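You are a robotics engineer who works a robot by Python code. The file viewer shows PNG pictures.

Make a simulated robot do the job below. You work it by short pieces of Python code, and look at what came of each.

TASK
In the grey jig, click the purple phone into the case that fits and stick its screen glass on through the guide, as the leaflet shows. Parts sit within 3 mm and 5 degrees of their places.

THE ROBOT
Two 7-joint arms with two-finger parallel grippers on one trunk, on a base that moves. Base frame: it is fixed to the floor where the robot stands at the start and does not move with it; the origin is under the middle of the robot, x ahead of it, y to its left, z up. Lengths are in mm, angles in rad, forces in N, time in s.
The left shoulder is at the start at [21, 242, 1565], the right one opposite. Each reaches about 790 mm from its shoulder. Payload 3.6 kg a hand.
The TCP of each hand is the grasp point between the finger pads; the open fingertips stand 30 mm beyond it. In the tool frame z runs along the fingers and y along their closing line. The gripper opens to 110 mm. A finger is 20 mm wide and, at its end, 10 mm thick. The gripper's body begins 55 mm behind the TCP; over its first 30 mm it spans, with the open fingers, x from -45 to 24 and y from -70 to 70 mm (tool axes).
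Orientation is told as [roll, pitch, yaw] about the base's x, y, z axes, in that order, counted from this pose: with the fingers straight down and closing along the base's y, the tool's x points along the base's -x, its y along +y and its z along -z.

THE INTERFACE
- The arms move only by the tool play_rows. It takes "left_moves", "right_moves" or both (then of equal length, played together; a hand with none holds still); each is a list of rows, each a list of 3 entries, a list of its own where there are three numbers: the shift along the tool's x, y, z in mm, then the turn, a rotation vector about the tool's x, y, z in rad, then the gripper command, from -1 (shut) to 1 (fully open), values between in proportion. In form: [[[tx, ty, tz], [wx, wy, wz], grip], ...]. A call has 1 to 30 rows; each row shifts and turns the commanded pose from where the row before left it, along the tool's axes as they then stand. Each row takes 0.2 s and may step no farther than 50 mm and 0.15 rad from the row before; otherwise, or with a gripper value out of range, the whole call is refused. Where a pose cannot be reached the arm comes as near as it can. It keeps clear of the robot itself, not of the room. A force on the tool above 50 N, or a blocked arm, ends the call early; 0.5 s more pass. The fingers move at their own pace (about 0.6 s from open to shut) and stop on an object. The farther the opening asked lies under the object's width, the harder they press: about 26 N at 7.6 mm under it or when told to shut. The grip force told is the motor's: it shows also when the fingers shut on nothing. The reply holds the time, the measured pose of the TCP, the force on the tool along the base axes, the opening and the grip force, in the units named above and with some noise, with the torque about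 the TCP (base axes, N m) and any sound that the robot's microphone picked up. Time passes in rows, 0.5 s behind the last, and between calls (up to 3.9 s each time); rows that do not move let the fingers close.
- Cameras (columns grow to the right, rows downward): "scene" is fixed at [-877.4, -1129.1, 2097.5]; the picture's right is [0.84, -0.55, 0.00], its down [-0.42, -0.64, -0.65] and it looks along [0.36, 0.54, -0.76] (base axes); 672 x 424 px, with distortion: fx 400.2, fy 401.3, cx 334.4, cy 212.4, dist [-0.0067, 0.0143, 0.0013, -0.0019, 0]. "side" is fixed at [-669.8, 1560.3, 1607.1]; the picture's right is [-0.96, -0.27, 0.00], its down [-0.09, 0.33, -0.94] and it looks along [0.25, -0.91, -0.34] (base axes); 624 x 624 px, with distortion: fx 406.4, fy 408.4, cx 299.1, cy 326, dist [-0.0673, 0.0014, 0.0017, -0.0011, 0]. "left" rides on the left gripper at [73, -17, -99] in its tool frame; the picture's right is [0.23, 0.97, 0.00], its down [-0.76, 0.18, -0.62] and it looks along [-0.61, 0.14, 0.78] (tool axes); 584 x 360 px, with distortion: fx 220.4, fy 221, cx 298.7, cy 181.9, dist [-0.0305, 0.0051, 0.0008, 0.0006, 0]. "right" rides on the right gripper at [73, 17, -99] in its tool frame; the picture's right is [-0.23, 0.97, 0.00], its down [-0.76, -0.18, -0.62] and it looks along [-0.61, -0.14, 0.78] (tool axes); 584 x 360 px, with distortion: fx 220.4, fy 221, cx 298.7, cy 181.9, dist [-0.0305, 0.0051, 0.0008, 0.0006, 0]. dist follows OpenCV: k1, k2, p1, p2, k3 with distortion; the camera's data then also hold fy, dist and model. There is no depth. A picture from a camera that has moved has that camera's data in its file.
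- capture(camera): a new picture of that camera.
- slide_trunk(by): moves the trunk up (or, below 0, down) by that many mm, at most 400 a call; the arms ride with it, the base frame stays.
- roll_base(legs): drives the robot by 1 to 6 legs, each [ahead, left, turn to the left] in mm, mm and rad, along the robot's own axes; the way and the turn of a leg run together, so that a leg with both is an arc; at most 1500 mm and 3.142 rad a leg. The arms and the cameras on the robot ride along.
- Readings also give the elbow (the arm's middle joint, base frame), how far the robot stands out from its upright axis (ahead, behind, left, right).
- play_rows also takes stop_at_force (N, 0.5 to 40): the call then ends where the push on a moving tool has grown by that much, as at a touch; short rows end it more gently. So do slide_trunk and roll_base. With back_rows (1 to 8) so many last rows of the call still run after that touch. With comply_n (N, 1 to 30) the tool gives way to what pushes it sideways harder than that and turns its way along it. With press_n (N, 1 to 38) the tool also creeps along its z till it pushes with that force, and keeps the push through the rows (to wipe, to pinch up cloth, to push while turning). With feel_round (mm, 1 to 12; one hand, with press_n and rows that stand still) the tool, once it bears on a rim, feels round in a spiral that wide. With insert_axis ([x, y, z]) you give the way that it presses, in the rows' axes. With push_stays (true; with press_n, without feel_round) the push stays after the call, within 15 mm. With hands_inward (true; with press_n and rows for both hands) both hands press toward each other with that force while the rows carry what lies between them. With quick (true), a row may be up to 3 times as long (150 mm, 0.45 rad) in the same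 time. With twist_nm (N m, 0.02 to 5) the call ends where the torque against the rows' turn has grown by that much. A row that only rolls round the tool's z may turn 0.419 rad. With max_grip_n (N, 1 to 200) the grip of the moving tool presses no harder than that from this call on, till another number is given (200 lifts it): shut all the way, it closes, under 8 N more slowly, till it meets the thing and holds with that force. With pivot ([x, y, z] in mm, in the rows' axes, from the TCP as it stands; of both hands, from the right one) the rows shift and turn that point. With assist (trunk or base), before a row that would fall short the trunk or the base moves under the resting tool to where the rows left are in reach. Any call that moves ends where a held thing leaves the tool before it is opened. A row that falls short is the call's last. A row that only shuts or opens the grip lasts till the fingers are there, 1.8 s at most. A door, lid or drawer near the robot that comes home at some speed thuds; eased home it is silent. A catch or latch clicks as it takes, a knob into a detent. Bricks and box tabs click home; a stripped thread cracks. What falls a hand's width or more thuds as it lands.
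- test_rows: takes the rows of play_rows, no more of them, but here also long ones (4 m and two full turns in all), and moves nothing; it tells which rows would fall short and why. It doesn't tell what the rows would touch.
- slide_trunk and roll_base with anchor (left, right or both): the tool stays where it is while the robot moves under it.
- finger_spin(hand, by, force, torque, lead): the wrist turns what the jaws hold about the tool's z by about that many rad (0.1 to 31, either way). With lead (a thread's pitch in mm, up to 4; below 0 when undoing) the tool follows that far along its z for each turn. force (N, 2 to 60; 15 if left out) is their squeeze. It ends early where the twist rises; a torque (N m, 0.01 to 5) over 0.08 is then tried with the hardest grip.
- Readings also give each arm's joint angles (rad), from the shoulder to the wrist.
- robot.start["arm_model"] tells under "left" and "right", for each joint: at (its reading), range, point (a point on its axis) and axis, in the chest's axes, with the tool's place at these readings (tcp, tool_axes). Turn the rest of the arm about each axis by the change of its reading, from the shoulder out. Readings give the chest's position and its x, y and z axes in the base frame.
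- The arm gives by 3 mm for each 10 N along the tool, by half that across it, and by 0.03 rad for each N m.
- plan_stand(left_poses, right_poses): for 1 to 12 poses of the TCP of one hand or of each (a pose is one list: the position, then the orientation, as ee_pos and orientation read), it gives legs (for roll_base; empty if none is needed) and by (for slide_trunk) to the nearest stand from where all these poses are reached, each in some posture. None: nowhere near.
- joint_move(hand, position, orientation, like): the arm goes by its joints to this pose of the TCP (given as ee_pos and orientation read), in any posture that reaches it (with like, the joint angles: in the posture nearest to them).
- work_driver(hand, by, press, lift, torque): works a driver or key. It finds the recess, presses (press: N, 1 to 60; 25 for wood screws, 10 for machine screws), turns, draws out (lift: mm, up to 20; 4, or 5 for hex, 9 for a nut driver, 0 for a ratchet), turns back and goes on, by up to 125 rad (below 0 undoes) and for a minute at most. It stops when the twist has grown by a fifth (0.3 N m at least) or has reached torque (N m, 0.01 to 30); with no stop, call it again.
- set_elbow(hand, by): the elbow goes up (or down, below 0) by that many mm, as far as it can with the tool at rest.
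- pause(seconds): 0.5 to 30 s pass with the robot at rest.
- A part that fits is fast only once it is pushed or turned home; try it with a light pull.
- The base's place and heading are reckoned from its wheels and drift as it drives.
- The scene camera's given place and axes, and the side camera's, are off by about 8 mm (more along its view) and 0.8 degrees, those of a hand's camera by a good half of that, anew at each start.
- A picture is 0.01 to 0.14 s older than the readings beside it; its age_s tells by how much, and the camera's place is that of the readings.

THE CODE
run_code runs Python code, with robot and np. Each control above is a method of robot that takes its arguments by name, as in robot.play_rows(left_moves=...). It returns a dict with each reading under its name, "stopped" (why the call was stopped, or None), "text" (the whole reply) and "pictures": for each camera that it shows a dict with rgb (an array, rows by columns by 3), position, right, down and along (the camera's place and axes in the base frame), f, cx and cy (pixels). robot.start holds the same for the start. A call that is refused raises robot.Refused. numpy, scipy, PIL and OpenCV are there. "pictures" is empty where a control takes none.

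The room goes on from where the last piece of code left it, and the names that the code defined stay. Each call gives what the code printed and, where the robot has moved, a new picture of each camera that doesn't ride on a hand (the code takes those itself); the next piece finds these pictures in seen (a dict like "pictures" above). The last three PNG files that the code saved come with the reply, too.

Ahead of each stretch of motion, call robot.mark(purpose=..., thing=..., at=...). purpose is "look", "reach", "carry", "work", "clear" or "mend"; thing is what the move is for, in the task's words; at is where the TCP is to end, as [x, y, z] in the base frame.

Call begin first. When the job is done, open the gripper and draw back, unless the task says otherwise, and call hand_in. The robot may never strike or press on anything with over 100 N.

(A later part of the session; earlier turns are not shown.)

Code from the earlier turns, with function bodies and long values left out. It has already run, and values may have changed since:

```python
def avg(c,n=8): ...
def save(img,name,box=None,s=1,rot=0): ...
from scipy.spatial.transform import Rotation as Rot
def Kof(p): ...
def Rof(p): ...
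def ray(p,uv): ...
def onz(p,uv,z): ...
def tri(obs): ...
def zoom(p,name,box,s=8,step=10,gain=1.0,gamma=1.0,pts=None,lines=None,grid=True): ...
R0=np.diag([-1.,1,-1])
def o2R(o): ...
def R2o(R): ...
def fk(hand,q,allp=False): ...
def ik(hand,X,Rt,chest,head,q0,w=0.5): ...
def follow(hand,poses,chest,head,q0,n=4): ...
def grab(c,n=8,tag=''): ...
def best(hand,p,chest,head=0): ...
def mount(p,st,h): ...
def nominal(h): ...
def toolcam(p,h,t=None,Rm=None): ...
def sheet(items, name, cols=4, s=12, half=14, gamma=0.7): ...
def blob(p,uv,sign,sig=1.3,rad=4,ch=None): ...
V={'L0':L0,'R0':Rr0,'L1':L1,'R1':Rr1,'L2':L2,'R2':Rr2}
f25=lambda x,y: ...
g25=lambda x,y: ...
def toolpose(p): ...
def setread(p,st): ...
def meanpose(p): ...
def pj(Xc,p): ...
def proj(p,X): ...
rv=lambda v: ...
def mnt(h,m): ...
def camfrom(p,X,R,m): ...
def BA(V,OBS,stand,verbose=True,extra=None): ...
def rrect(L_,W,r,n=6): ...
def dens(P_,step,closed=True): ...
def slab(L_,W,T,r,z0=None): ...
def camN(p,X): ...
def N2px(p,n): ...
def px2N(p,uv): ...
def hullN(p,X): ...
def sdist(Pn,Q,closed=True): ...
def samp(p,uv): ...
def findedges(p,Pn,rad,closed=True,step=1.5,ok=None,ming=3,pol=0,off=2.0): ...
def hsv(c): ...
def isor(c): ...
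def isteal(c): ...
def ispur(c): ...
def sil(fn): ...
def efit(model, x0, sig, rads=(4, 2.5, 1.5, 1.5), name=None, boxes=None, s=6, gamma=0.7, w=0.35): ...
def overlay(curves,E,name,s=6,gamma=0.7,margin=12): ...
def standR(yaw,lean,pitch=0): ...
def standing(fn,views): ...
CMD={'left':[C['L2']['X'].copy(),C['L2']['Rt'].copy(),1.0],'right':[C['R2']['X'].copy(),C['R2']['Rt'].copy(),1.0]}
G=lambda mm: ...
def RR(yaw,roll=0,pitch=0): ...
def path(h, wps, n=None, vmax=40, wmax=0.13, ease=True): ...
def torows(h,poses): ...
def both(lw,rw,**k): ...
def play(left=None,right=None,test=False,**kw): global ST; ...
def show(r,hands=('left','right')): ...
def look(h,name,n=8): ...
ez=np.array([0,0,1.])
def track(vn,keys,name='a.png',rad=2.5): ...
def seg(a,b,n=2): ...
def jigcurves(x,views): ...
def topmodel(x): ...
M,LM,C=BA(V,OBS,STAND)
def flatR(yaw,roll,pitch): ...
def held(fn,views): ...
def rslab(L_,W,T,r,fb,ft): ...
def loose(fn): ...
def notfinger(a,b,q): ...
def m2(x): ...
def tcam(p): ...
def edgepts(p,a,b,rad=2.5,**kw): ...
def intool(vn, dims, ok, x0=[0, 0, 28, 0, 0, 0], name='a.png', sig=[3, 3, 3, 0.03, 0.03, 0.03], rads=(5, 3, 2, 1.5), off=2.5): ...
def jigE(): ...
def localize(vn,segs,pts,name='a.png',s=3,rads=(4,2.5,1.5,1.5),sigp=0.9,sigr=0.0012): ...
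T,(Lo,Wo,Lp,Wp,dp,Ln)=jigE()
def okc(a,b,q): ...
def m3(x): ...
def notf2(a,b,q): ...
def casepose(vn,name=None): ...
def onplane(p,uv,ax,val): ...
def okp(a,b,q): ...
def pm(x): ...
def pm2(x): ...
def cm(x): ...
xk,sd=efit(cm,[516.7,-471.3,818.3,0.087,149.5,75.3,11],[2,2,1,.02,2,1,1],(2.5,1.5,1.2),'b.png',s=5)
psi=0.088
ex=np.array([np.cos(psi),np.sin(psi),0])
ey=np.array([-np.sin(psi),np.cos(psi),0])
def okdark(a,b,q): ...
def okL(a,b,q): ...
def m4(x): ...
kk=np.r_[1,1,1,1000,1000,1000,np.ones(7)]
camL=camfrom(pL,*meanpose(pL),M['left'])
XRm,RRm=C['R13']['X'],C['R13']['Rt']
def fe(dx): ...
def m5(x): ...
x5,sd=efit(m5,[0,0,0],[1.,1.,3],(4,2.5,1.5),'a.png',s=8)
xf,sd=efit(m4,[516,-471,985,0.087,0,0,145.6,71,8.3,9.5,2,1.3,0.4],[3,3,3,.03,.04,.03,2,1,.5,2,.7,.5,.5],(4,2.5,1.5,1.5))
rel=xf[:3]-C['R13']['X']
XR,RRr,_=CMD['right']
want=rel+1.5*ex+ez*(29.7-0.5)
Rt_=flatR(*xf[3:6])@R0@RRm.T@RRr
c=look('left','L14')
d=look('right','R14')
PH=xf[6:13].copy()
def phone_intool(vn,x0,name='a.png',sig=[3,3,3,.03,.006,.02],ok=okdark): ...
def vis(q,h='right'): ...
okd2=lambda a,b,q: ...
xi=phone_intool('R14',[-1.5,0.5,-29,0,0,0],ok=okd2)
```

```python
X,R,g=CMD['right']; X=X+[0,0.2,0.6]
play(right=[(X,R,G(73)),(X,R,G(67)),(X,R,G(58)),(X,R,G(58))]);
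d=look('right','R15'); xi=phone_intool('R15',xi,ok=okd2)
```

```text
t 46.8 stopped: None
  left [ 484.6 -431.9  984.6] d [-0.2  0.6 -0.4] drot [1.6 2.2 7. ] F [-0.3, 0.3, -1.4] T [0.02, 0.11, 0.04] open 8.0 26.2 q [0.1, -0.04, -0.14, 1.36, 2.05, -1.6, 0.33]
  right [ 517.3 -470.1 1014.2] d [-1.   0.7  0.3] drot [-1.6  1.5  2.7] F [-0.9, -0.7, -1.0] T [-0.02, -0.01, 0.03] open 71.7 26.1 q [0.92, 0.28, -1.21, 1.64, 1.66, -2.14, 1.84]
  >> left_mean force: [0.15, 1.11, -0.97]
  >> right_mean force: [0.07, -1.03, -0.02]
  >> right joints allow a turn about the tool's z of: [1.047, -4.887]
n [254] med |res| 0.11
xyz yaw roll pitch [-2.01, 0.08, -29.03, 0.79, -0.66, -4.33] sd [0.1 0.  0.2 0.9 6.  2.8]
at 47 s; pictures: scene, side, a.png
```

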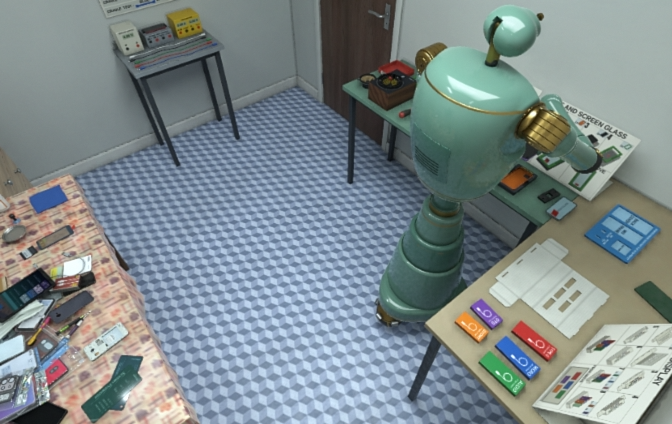

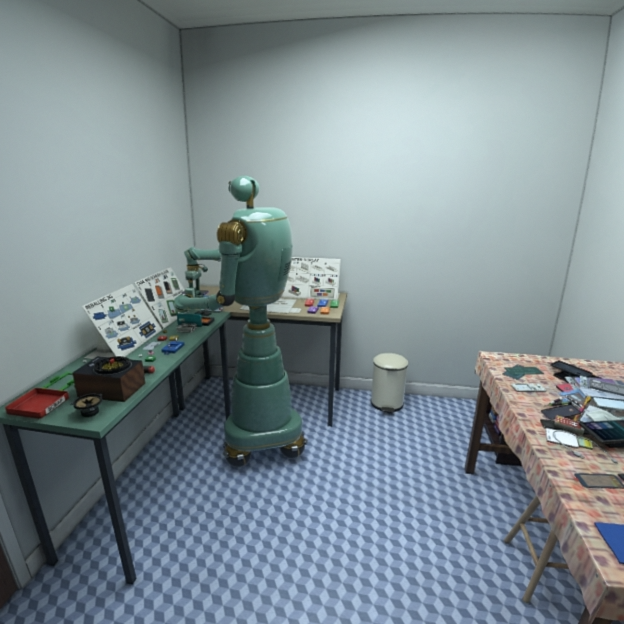

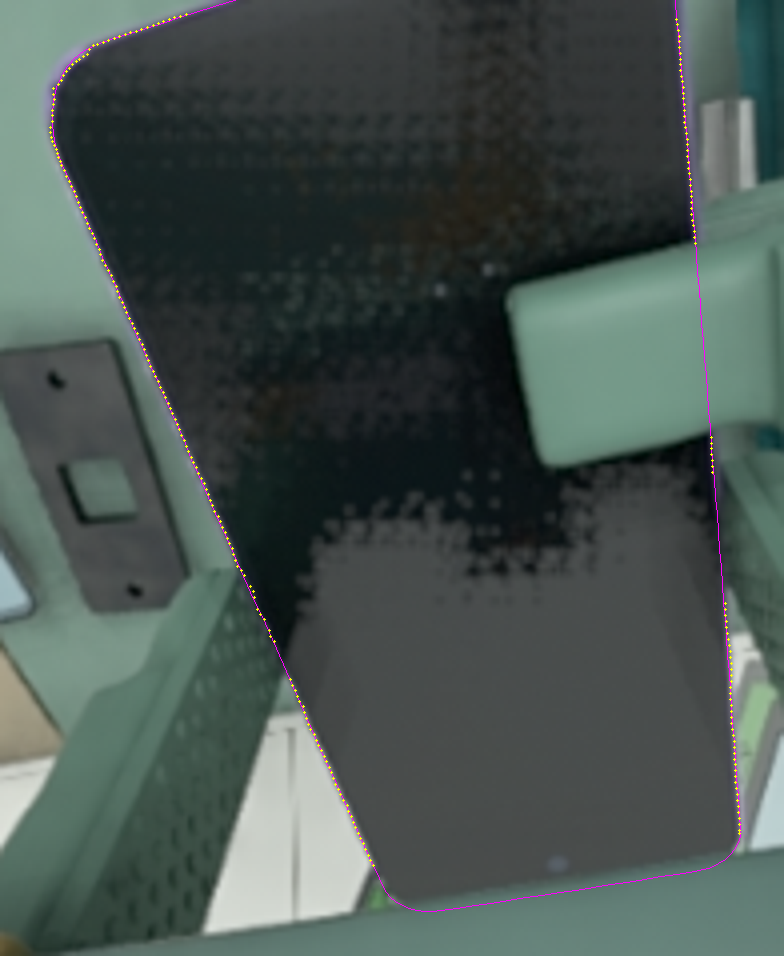

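```python
XL,RL,_=CMD['left']; XR,RRr,gr=CMD['right']
a0=[(XL,RL,G(20)),(XL,RL,G(28))]
sv=CMD['left']; CMD['left']=list(a0[-1])
a1=path('left',[(XL+ey*40,RL,G(28)),(np.array([486,-335,982.]),RR(psi,-0.95),G(40)),(np.array([495,-285,965.]),RR(psi),G(70))]); CMD['left']=sv
robot.mark(purpose='clear',thing='purple phone',at=[495,-285,965])
play(left=a0+a1)
robot.mark(purpose='carry',thing='purple phone',at=[518.6,-471.8,848])
hov=np.array([519.3,-471.6,857.5])
play(right=path('right',[(hov,RR(0.085,0,0.004),gr)],vmax=30))
c=look('left','L16'); d=look('right','R16')
save(c,'a.png',None,2.5,180); save(d,'b.png',None,2.5,180)
```

```text
t 52.0 stopped: None
  left [ 494.9 -286.   965.3] d [-0.1 -1.   0.3] drot [ 1.1 -0.9  0. ] F [-0.3, 0.8, 0.6] T [-0.02, 0.04, 0.04] open 70.0 0.0 q [0.46, 0.35, -0.73, 1.78, 1.43, -2.35, 1.75]
  right [ 517.4 -470.1 1013.7] d [-0.9  0.7 -0.2] drot [-1.6  1.5  0.7] F [0.7, -0.2, -0.4] T [0.03, -0.01, 0.03] open 71.7 26.1 q [0.92, 0.28, -1.21, 1.64, 1.66, -2.14, 1.84]
  >> left joints allow a turn about the tool's z of: [4.712, -1.571]
t 54.4 stopped: None
  left [ 495.1 -285.9  965.1] d [ 0.1 -0.9  0.1] drot [ 1.1 -0.9  0. ] F [0.8, 0.8, -0.9] T [-0.01, 0.01, 0.03] open 70.0 0.1 q [0.46, 0.35, -0.73, 1.78, 1.43, -2.35, 1.76]
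  right [ 519.1 -472.2  857.4] d [-0.2 -0.6 -0.1] drot [-4.8 -2.4  2. ] F [-0.2, -0.1, -1.0] T [0.0, -0.01, 0.01] open 71.7 25.4 q [0.71, 0.16, -1.22, 1.2, 1.19, -1.66, 1.38]
  >> right joints allow a turn about the tool's z of: [1.92, -4.363]
at 54 s; pictures: scene, side, a.png, b.png
```

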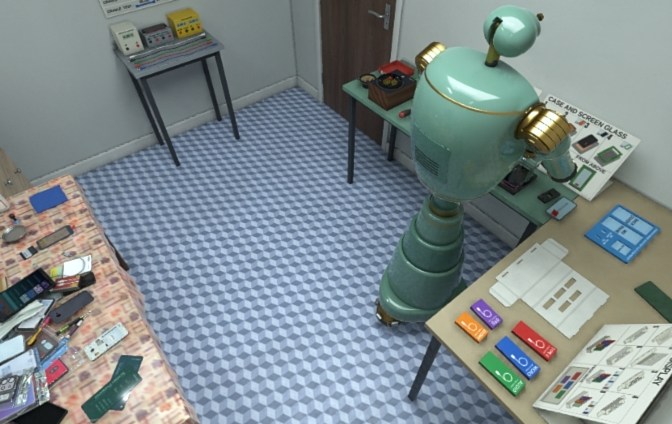

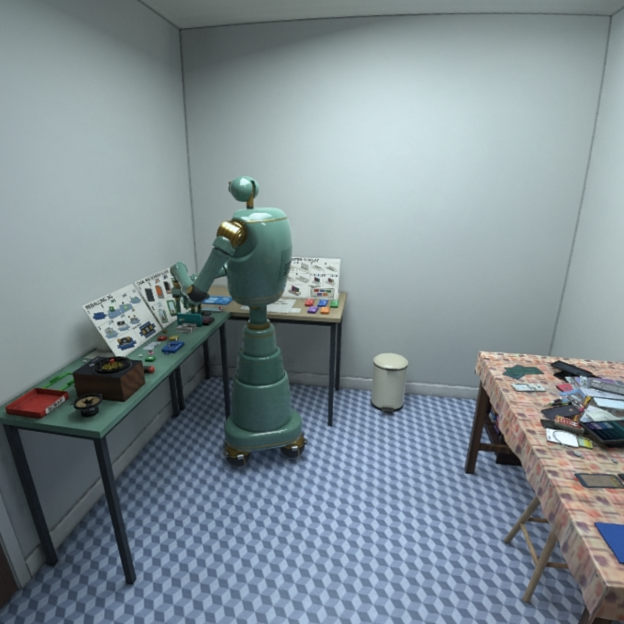

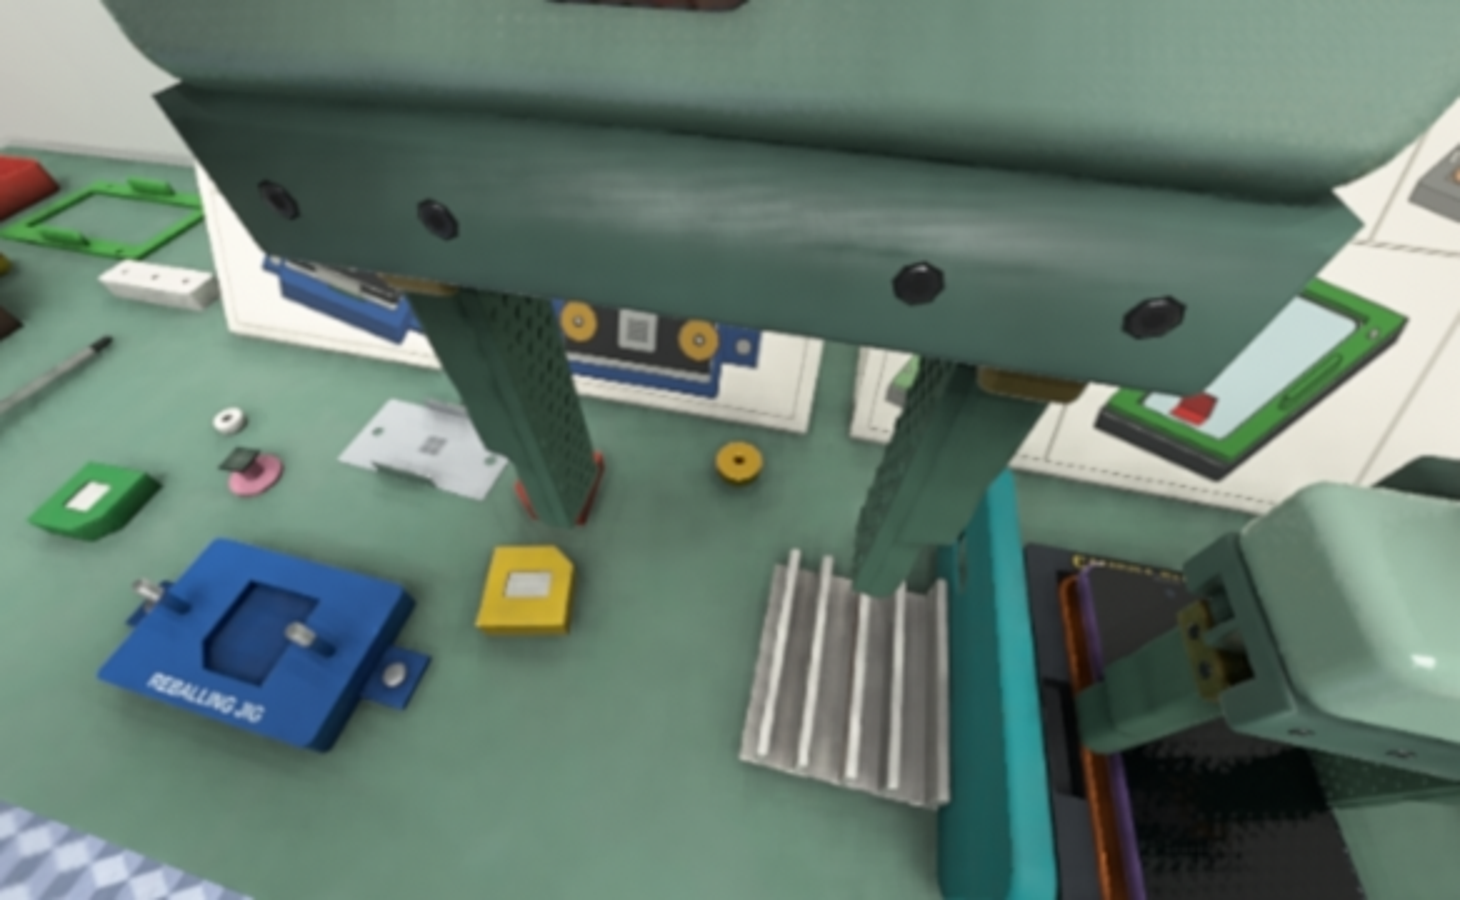

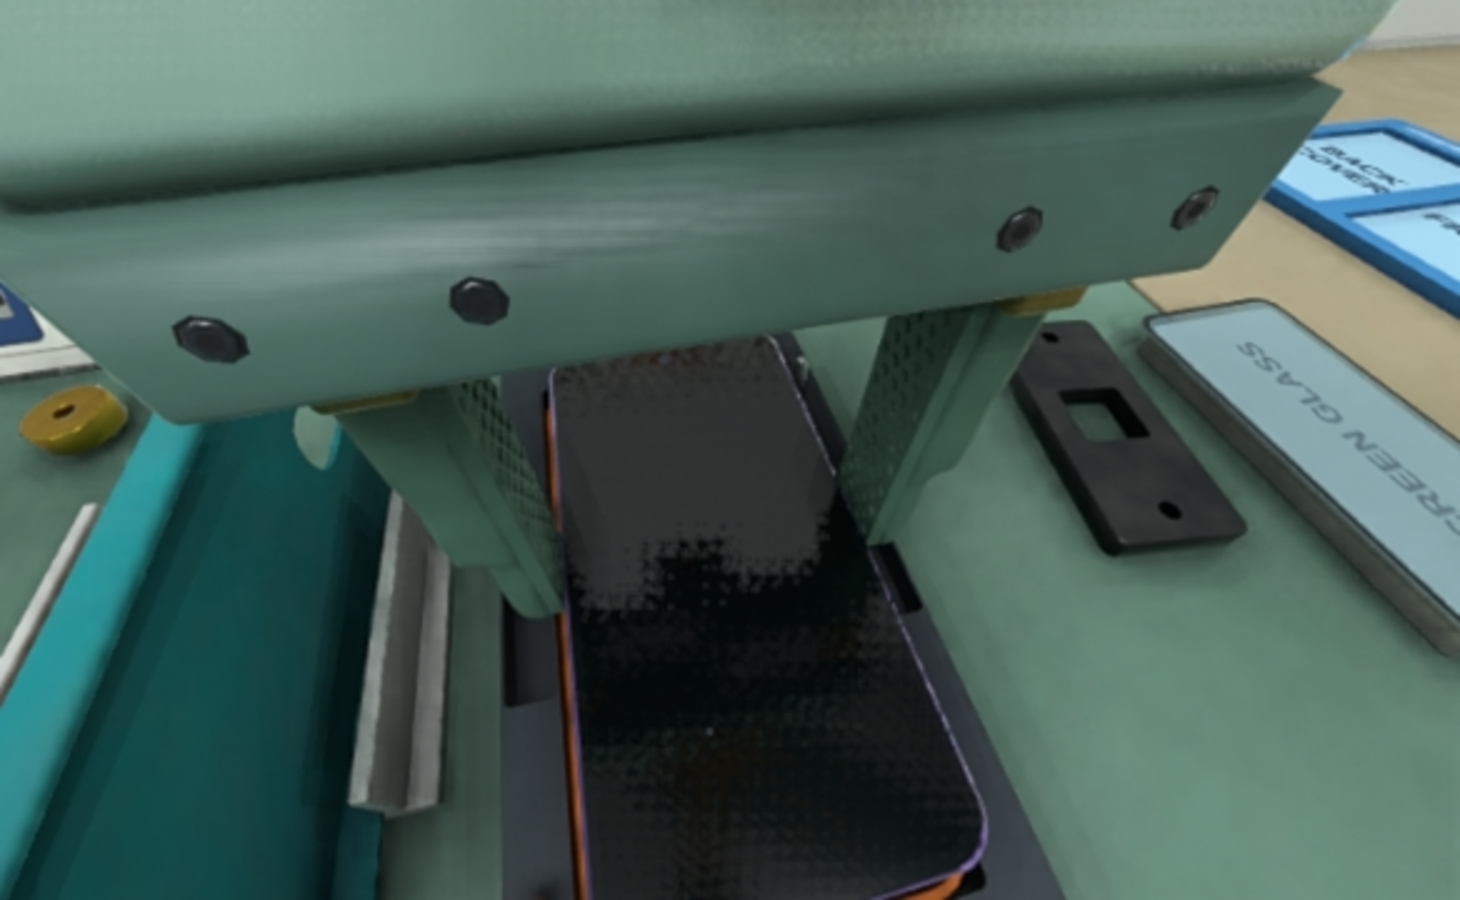

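```python
Tk=lambda a,b:seg(a,b)@rv([0,0,xk[3]]).T+xk[:3]
Lk,Wk=xk[4],xk[5]
segsP=[T([-55,-Wo/2,0],[-25,-Wo/2,0]),T([-52,Wo/2,0],[-25,Wo/2,0]),T([-Ln/2,Wo/2-1.5,0],[-Ln/2,Wp/2+2,0]),T([-Ln/2,-Wo/2+1,0],[-Ln/2,-Wo/2+7,0])]
okd3=lambda a,b,q: (a.mean(1)<75)&vis(q)
def phonepose(vn,names=('a.png','b.png')):
    global xi
    t8=track(vn,['hole1','hole2'],'c.png',rad=4)
    c=localize(vn,segsP,[(k,t8[k]) for k in t8 if k=='hole1' or t8[k][1]<232],None)
    p=V[vn]; cam=camfrom(p,np.zeros(3),R0,M[p['cam']]); e=PH[6]
    o=rrect(PH[0]-2*e,PH[1]-2*e,PH[3]-e,10); Xs=np.c_[o,np.full(len(o),PH[2]/2)]
    m=lambda x:[(cam,hullN(cam,Xs@flatR(*x[3:6]).T+x[:3]),True,dict(ok=okd3,pol=1,off=2.5))]
    x,sd=efit(m,xi,[1,1,1,.01,.004,.02],(2,1.5,1.2),names[0],s=4); print('in tool',np.round(x*[1,1,1,1000,1000,1000],2).tolist())
    print('front cam dot',blob(p,(317.3,216.5),1,1.2,3,ch=2))
    Rw=c['Rt']@R0.T; cw=c['X']+Rw@x[:3]; Rk=rv([0,0,xk[3]])
    print('phone in case frame',np.round(Rk.T@(cw-xk[:3]),2).tolist(),Rot.from_matrix(Rk.T@Rw@flatR(*x[3:6])).as_euler('xyz')*1000)
    for nm,s_ in [('case left',Tk([-55,Wk/2,0],[-15,Wk/2,0])),('case left far',Tk([25,Wk/2,0],[60,Wk/2,0])),('case near',Tk([-Lk/2,-27,0],[-Lk/2,-21,0]))]:
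        e_=findedges(c,camN(c,s_),2,False,ok=lambda a,b,q:isor(a)^isor(b),off=1.5)
        if len(e_): print(nm,len(e_),np.round(np.median([(Rk.T@(onz(c,u,xk[2])-xk[:3]))[:2] for u in e_],0),2).tolist(),'expected',Lk/2,Wk/2)
    o=rrect(Lk,Wk,xk[6],10); Xk=np.c_[o,np.zeros(len(o))]@Rk.T+xk[:3]
    zoom(c,names[1],(170,0,400,230),6,gamma=0.55,lines=[proj(c,dens(Xk,3))],grid=False)
    return x
print('dot before',blob(V['R15'],(317.3,216.5),1,1.2,3,ch=2))
x16=phonepose('R16')
```

```text
dot before (np.float64(316.90000000000003), np.float64(215.4))
R16 corr [ 1.2 -0.9  0.9 -0.2 -0.1 -0.3] n [52, 53, 17, 9] edge res [0.0, 0.1, -0.1, 0.0] pt res [array([-0. ,  0.3]), array([0.2, 0.3])]
  tool [ 520.4 -473.2  858.4] [-4.5  0.9 86.2]
n [314] med |res| 0.11
in tool [-1.92, 0.13, -29.53, 1.1, -0.59, 5.44]
front cam dot (np.float64(317.5), np.float64(215.4))
phone in case frame [1.69, -1.64, 11.07] [-5.   6.4 -1. ]
case left 26 [-25.88, 37.88] expected 74.88887286998191 37.82565531811602
case left far 19 [46.87, 37.98] expected 74.88887286998191 37.82565531811602
at 54 s; pictures: c.png, a.png, b.png
```

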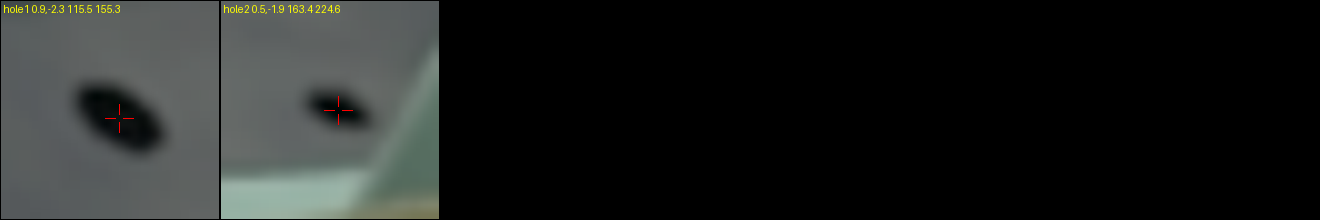

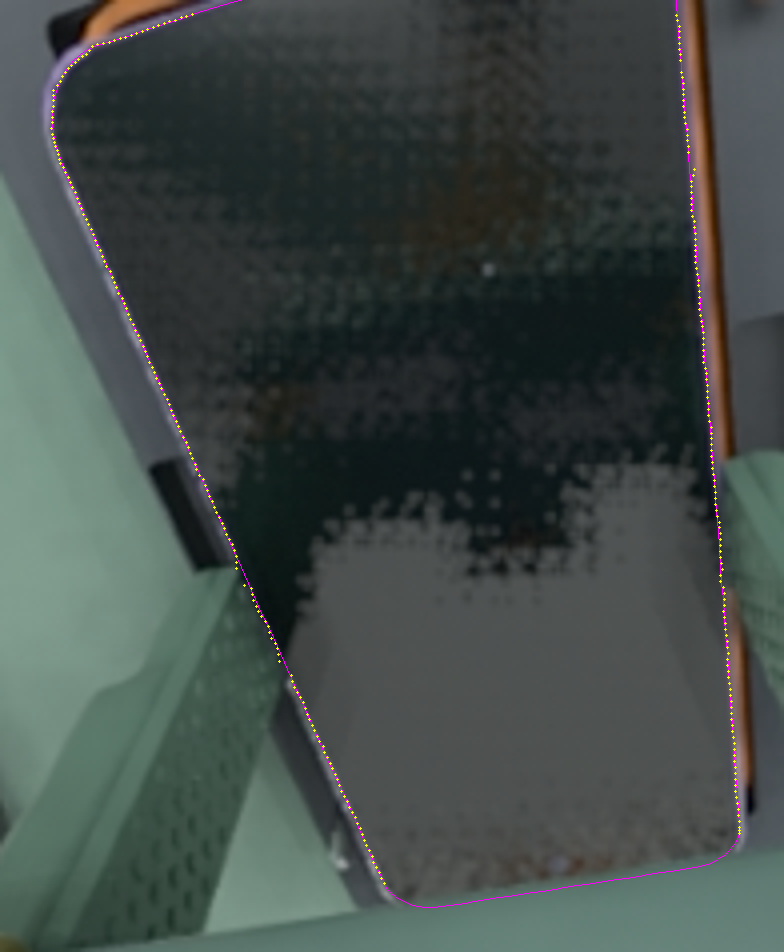

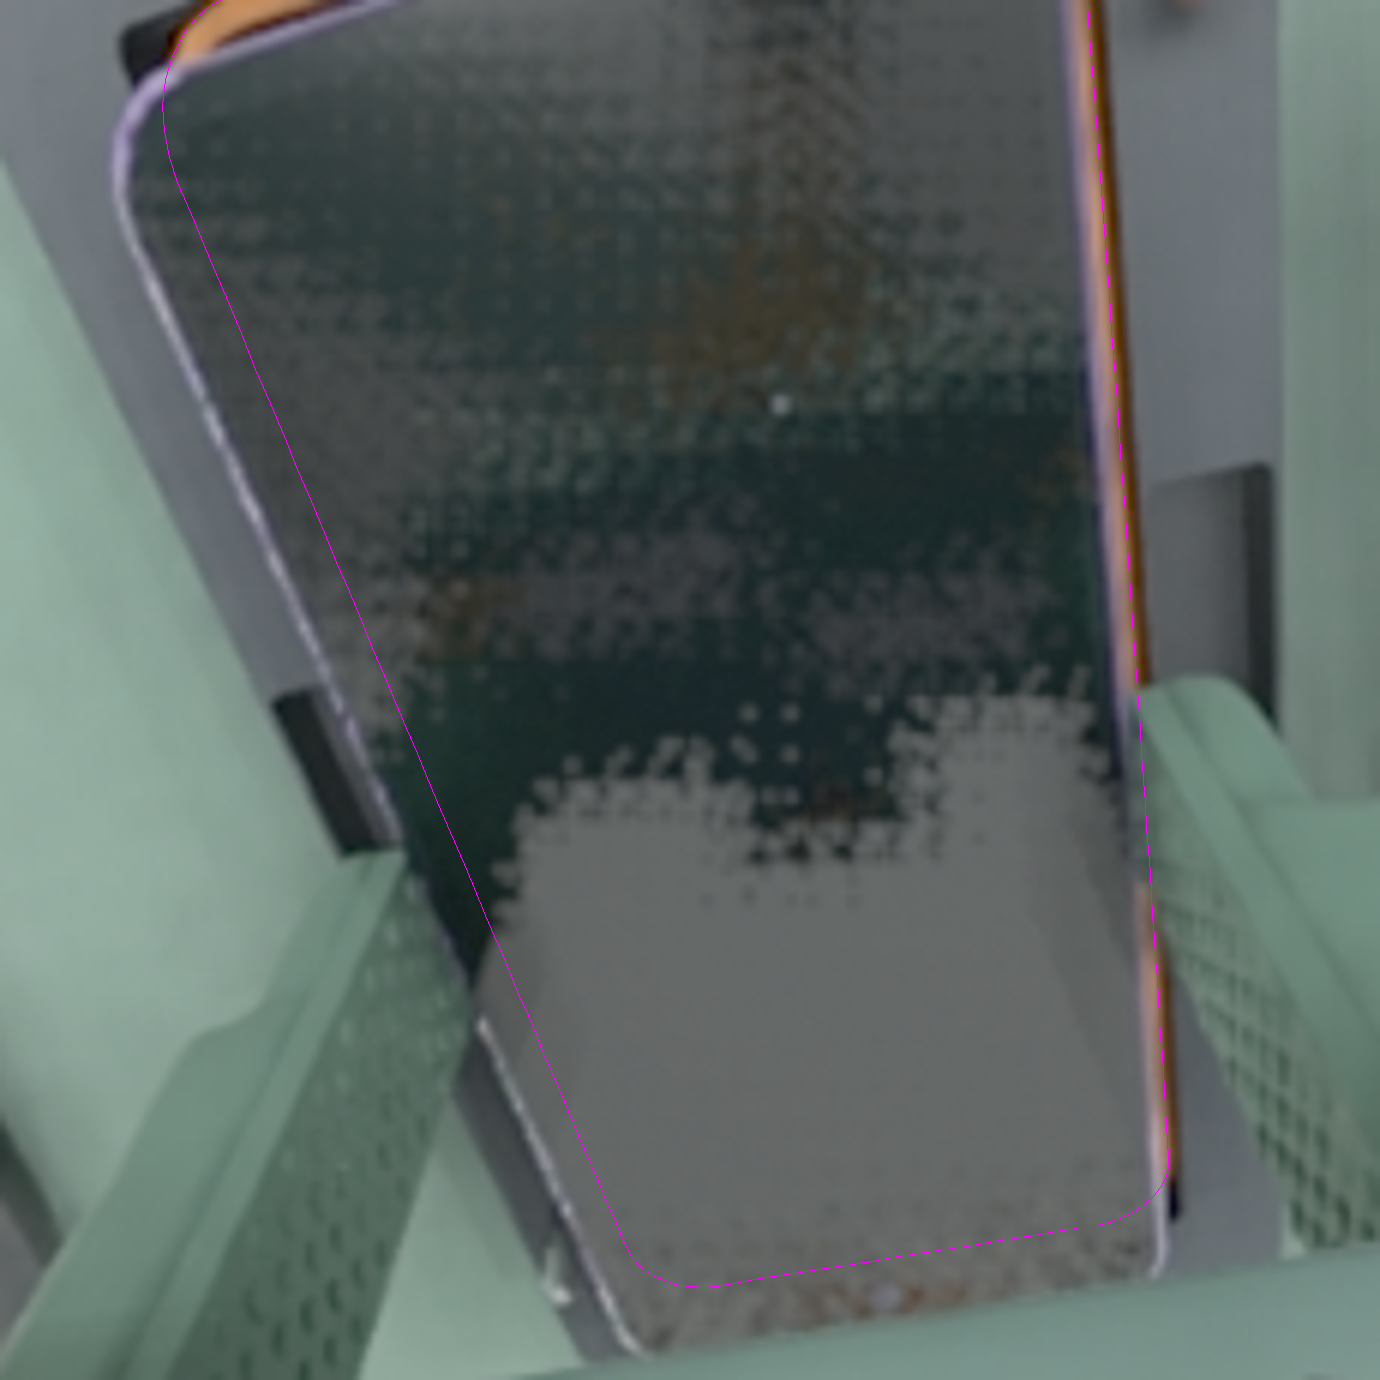

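```python
X,R,g=CMD['right']
X1=X-1.6*ex+1.5*ey-ez*3.8; Rn=rv([0.003,0,0.001])@R
play(right=[((X+X1)/2,Rn,g),(X1,Rn,g)])
d=look('right','R17'); x17=phonepose('R17')
```

```text
t 55.2 stopped: None
  left [ 495.1 -285.9  965.1] d [ 0.1 -0.9  0.1] drot [ 1.1 -0.9  0. ] F [0.6, 0.1, 0.3] T [-0.01, -0.01, -0.03] open 70.0 0.0 q [0.46, 0.35, -0.73, 1.78, 1.43, -2.35, 1.76]
  right [ 517.9 -470.9  853.9] d [ 0.3 -0.7  0.2] drot [-3.4  5.   2. ] F [0.6, -0.1, 0.4] T [-0.02, -0.03, 0.02] open 71.7 26.4 q [0.7, 0.15, -1.22, 1.18, 1.19, -1.65, 1.36]
  >> right joints allow a turn about the tool's z of: [1.92, -4.363]
R17 corr [ 0.2 -0.1  0.9  0.4  0.  -1.1] n [52, 53, 17, 9] edge res [0.0, 0.0, -0.2, -0.2] pt res [array([0.2, 0.3]), array([0.1, 0.1])]
  tool [ 518.9 -471.5  855.3] [-0.1  8.1 86.5]
n [317] med |res| 0.10
in tool [-1.96, 0.1, -29.61, 0.65, -0.53, 6.41]
front cam dot (np.float64(317.40000000000003), np.float64(215.3))
phone in case frame [0.11, 0.25, 7.91] [-0.6 14.5 -1.1]
case near 2 [-74.76, -26.67] expected 74.88887286998191 37.82565531811602
at 55 s; pictures: scene, side, c.png, a.png, b.png
```

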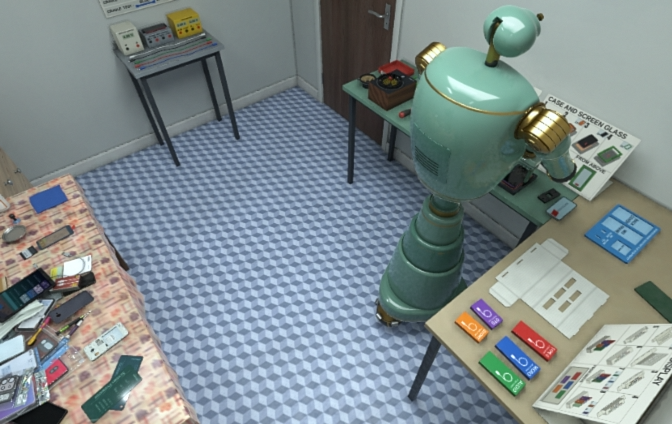

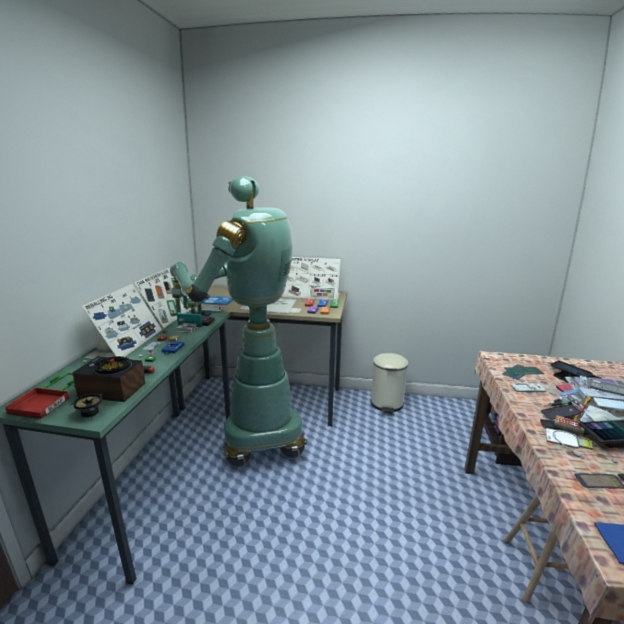

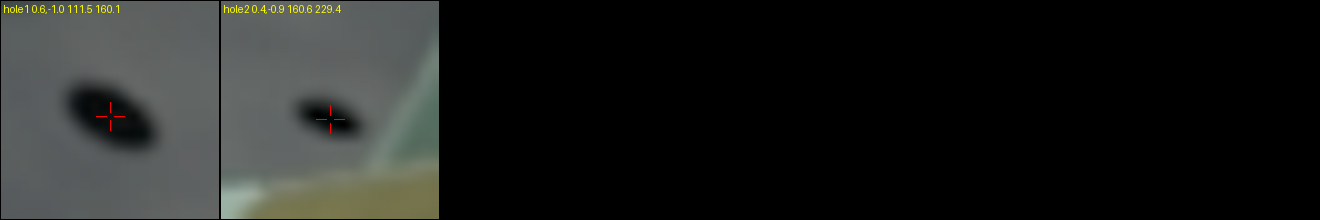

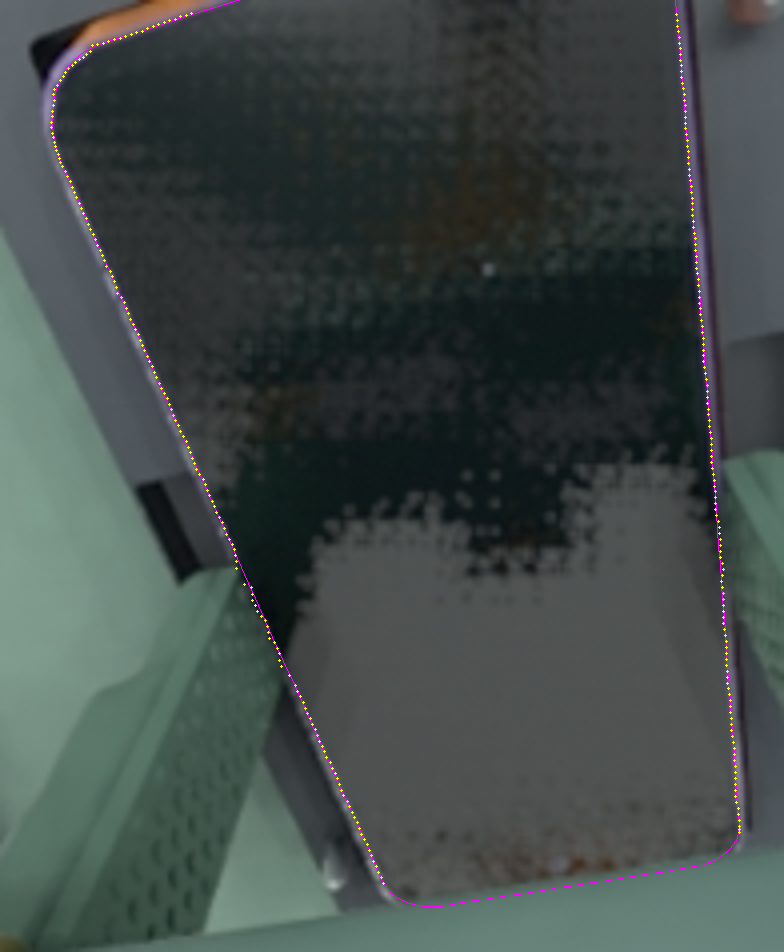

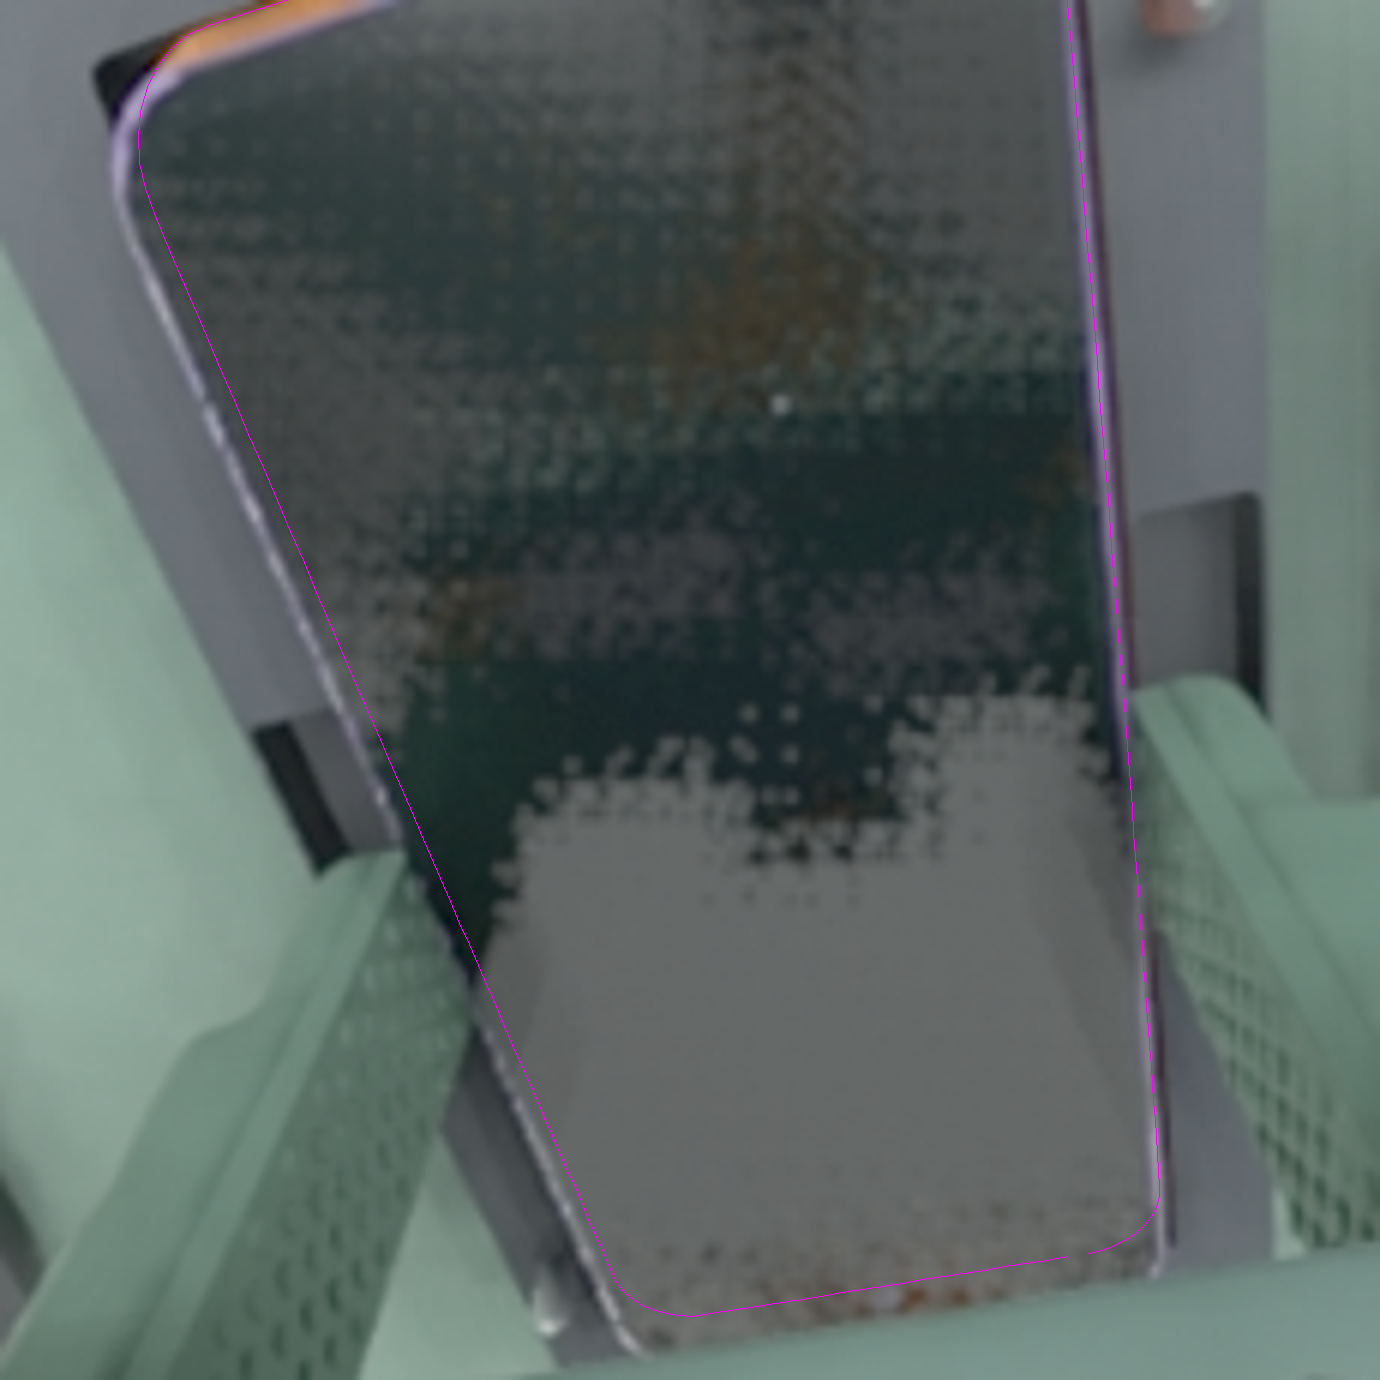

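```python
X,R,g=CMD['right']; Xs0=X.copy(); Rn=rv([0,-0.002,0.0005])@R
b=[(X-ez*dz-ex*0.2,Rn,g) for dz in (1.5,3,4.5,6,7.5,8.7,9.7)]
r=play(right=b,stop_at_force=5)
d=look('right','R18'); x18=phonepose('R18')
```

```text
t 57.4 stopped: stopped in row 7 (right hand): the force on the tool changed by as much as was asked; the commanded pose now lies on the row's line, as far along as the tool got
  left [ 494.9 -285.9  965.2] d [-0.1 -0.9  0.2] drot [ 1.2 -1.9  0. ] F [1.6, -0.2, 0.6] T [0.01, -0.03, -0.01] open 70.0 0.0 q [0.46, 0.35, -0.73, 1.78, 1.43, -2.35, 1.76]
  right [ 518.8 -470.5  848.5] d [ 1.4 -0.2  4.5] drot [-2.7 -1.  -0.5] F [0.1, 0.1, 1.4] T [-0.05, 0.0, 0.0] open 71.7 25.5 q [0.7, 0.14, -1.22, 1.16, 1.17, -1.62, 1.35]
  >> right joints allow a turn about the tool's z of: [1.92, -4.363]
  >> stopped in row 7 (right hand): the force on the tool changed by as much as was asked; the commanded pose now lies on the row's line, as far along as the tool got
R18 corr [ 0.1  0.1  0.2  0.4  0.1 -1.1] n [54, 55, 18, 9] edge res [0.0, 0.11, -0.1, -0.1] pt res [array([0.2, 0.4])]
  tool [ 518.  -470.8  848.6] [ 0.5  0.1 86.1]
n [300] med |res| 0.15
in tool [-2.07, 0.14, -29.54, 0.87, -0.67, 3.96]
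front cam dot (np.float64(317.0), np.float64(215.0))
phone in case frame [-0.56, 1.12, 1.25] [-0.2  4.1 -1.3]
case left 1 [-54.87, 38.63] expected 74.88887286998191 37.82565531811602
case near 3 [-74.65, -25.0] expected 74.88887286998191 37.82565531811602
at 57 s; pictures: scene, side, c.png, a.png, b.png
```

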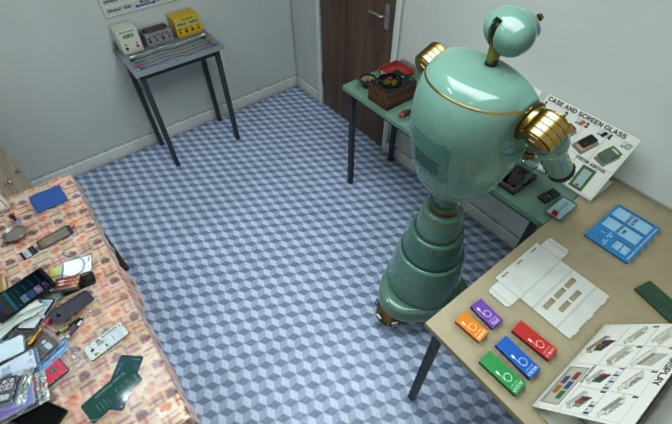

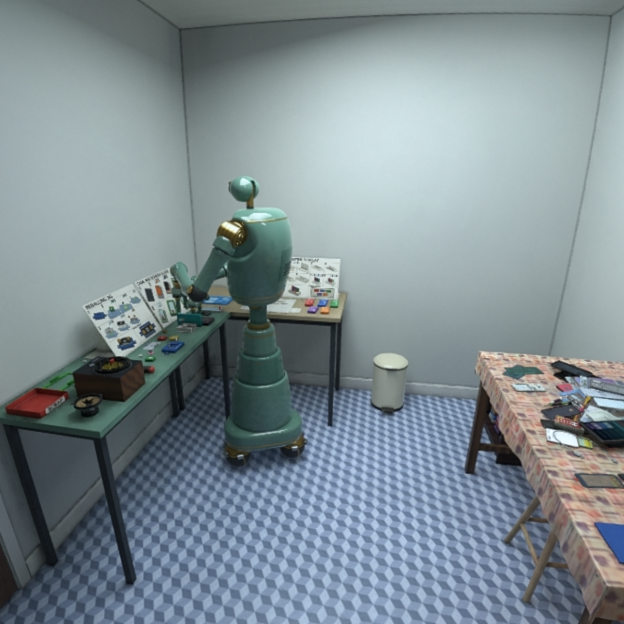

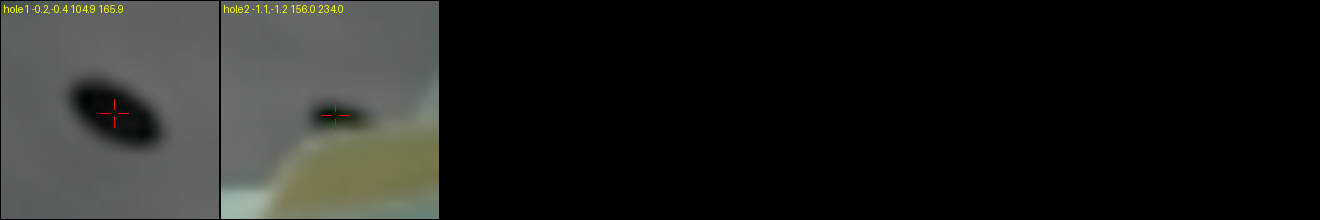

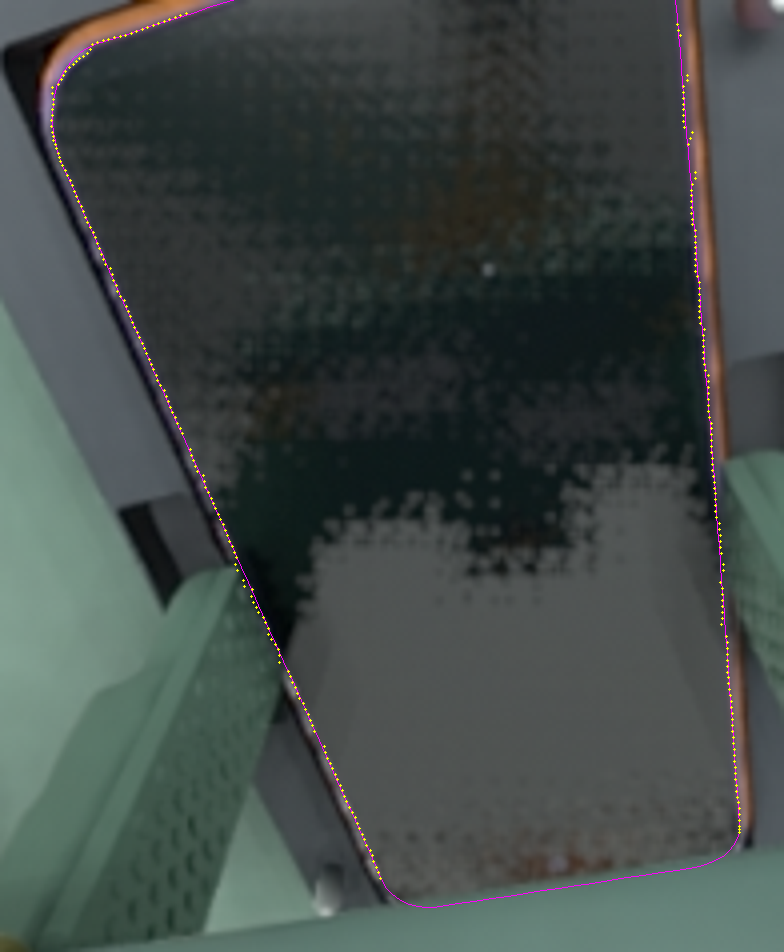

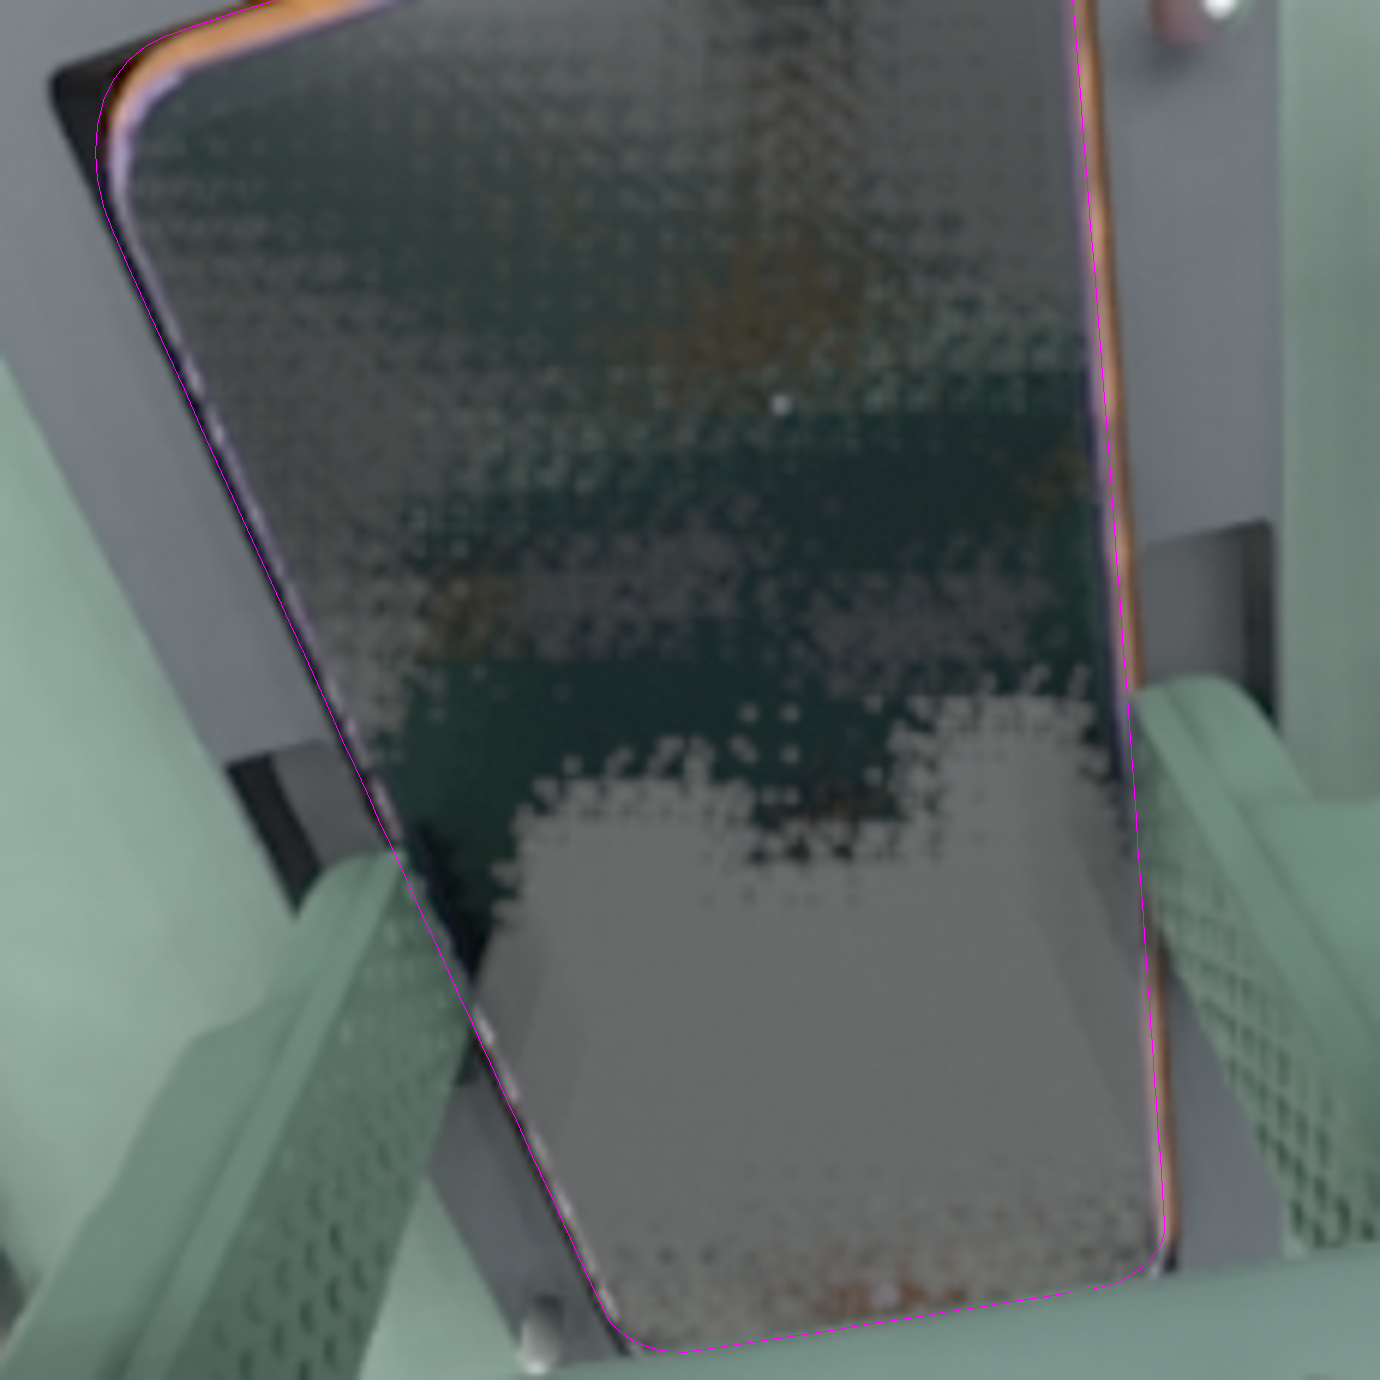

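```python
X=Xs0-ex*0.2; X[2]=848.0; R=Rn; CMD['right']=[X,R,g]
robot.mark(purpose='work',thing='purple phone',at=[516.5,-471.2,847])
b=[(X,R,G(80)),(X+ez*1,R,G(80)),(X+ez*12,R,G(80)),(X+ez*22-ex*0.7,R,G(55)),(X+ez*27-ex*1.5,R,G(20)),(X+ez*27-ex*1.5,R,G(1.5))]
r=play(right=b)
d=look('right','R19'); c=look('left','L19')
save(c,'a.png',(0,0,220,200),5,180); save(d,'b.png',None,2.5,180)
```

```text
t 59.3 stopped: None
  left [ 495.1 -285.9  965.1] d [ 0.1 -0.9  0.1] drot [ 1.1 -0.9  0. ] F [0.4, 0.6, 0.1] T [0.01, 0.01, -0.03] open 70.0 0.2 q [0.46, 0.35, -0.73, 1.78, 1.43, -2.35, 1.76]
  right [ 514.  -471.   873.2] d [-1.9 -0.6 -1.8] drot [-2.7 -1.  -0.5] F [-0.1, 1.4, 0.3] T [0.0, -0.01, 0.01] open 0.3 18.3 q [0.7, 0.18, -1.2, 1.28, 1.22, -1.73, 1.44]
  >> right joints allow a turn about the tool's z of: [1.92, -4.538]
at 59 s; pictures: scene, side, a.png, b.png
```

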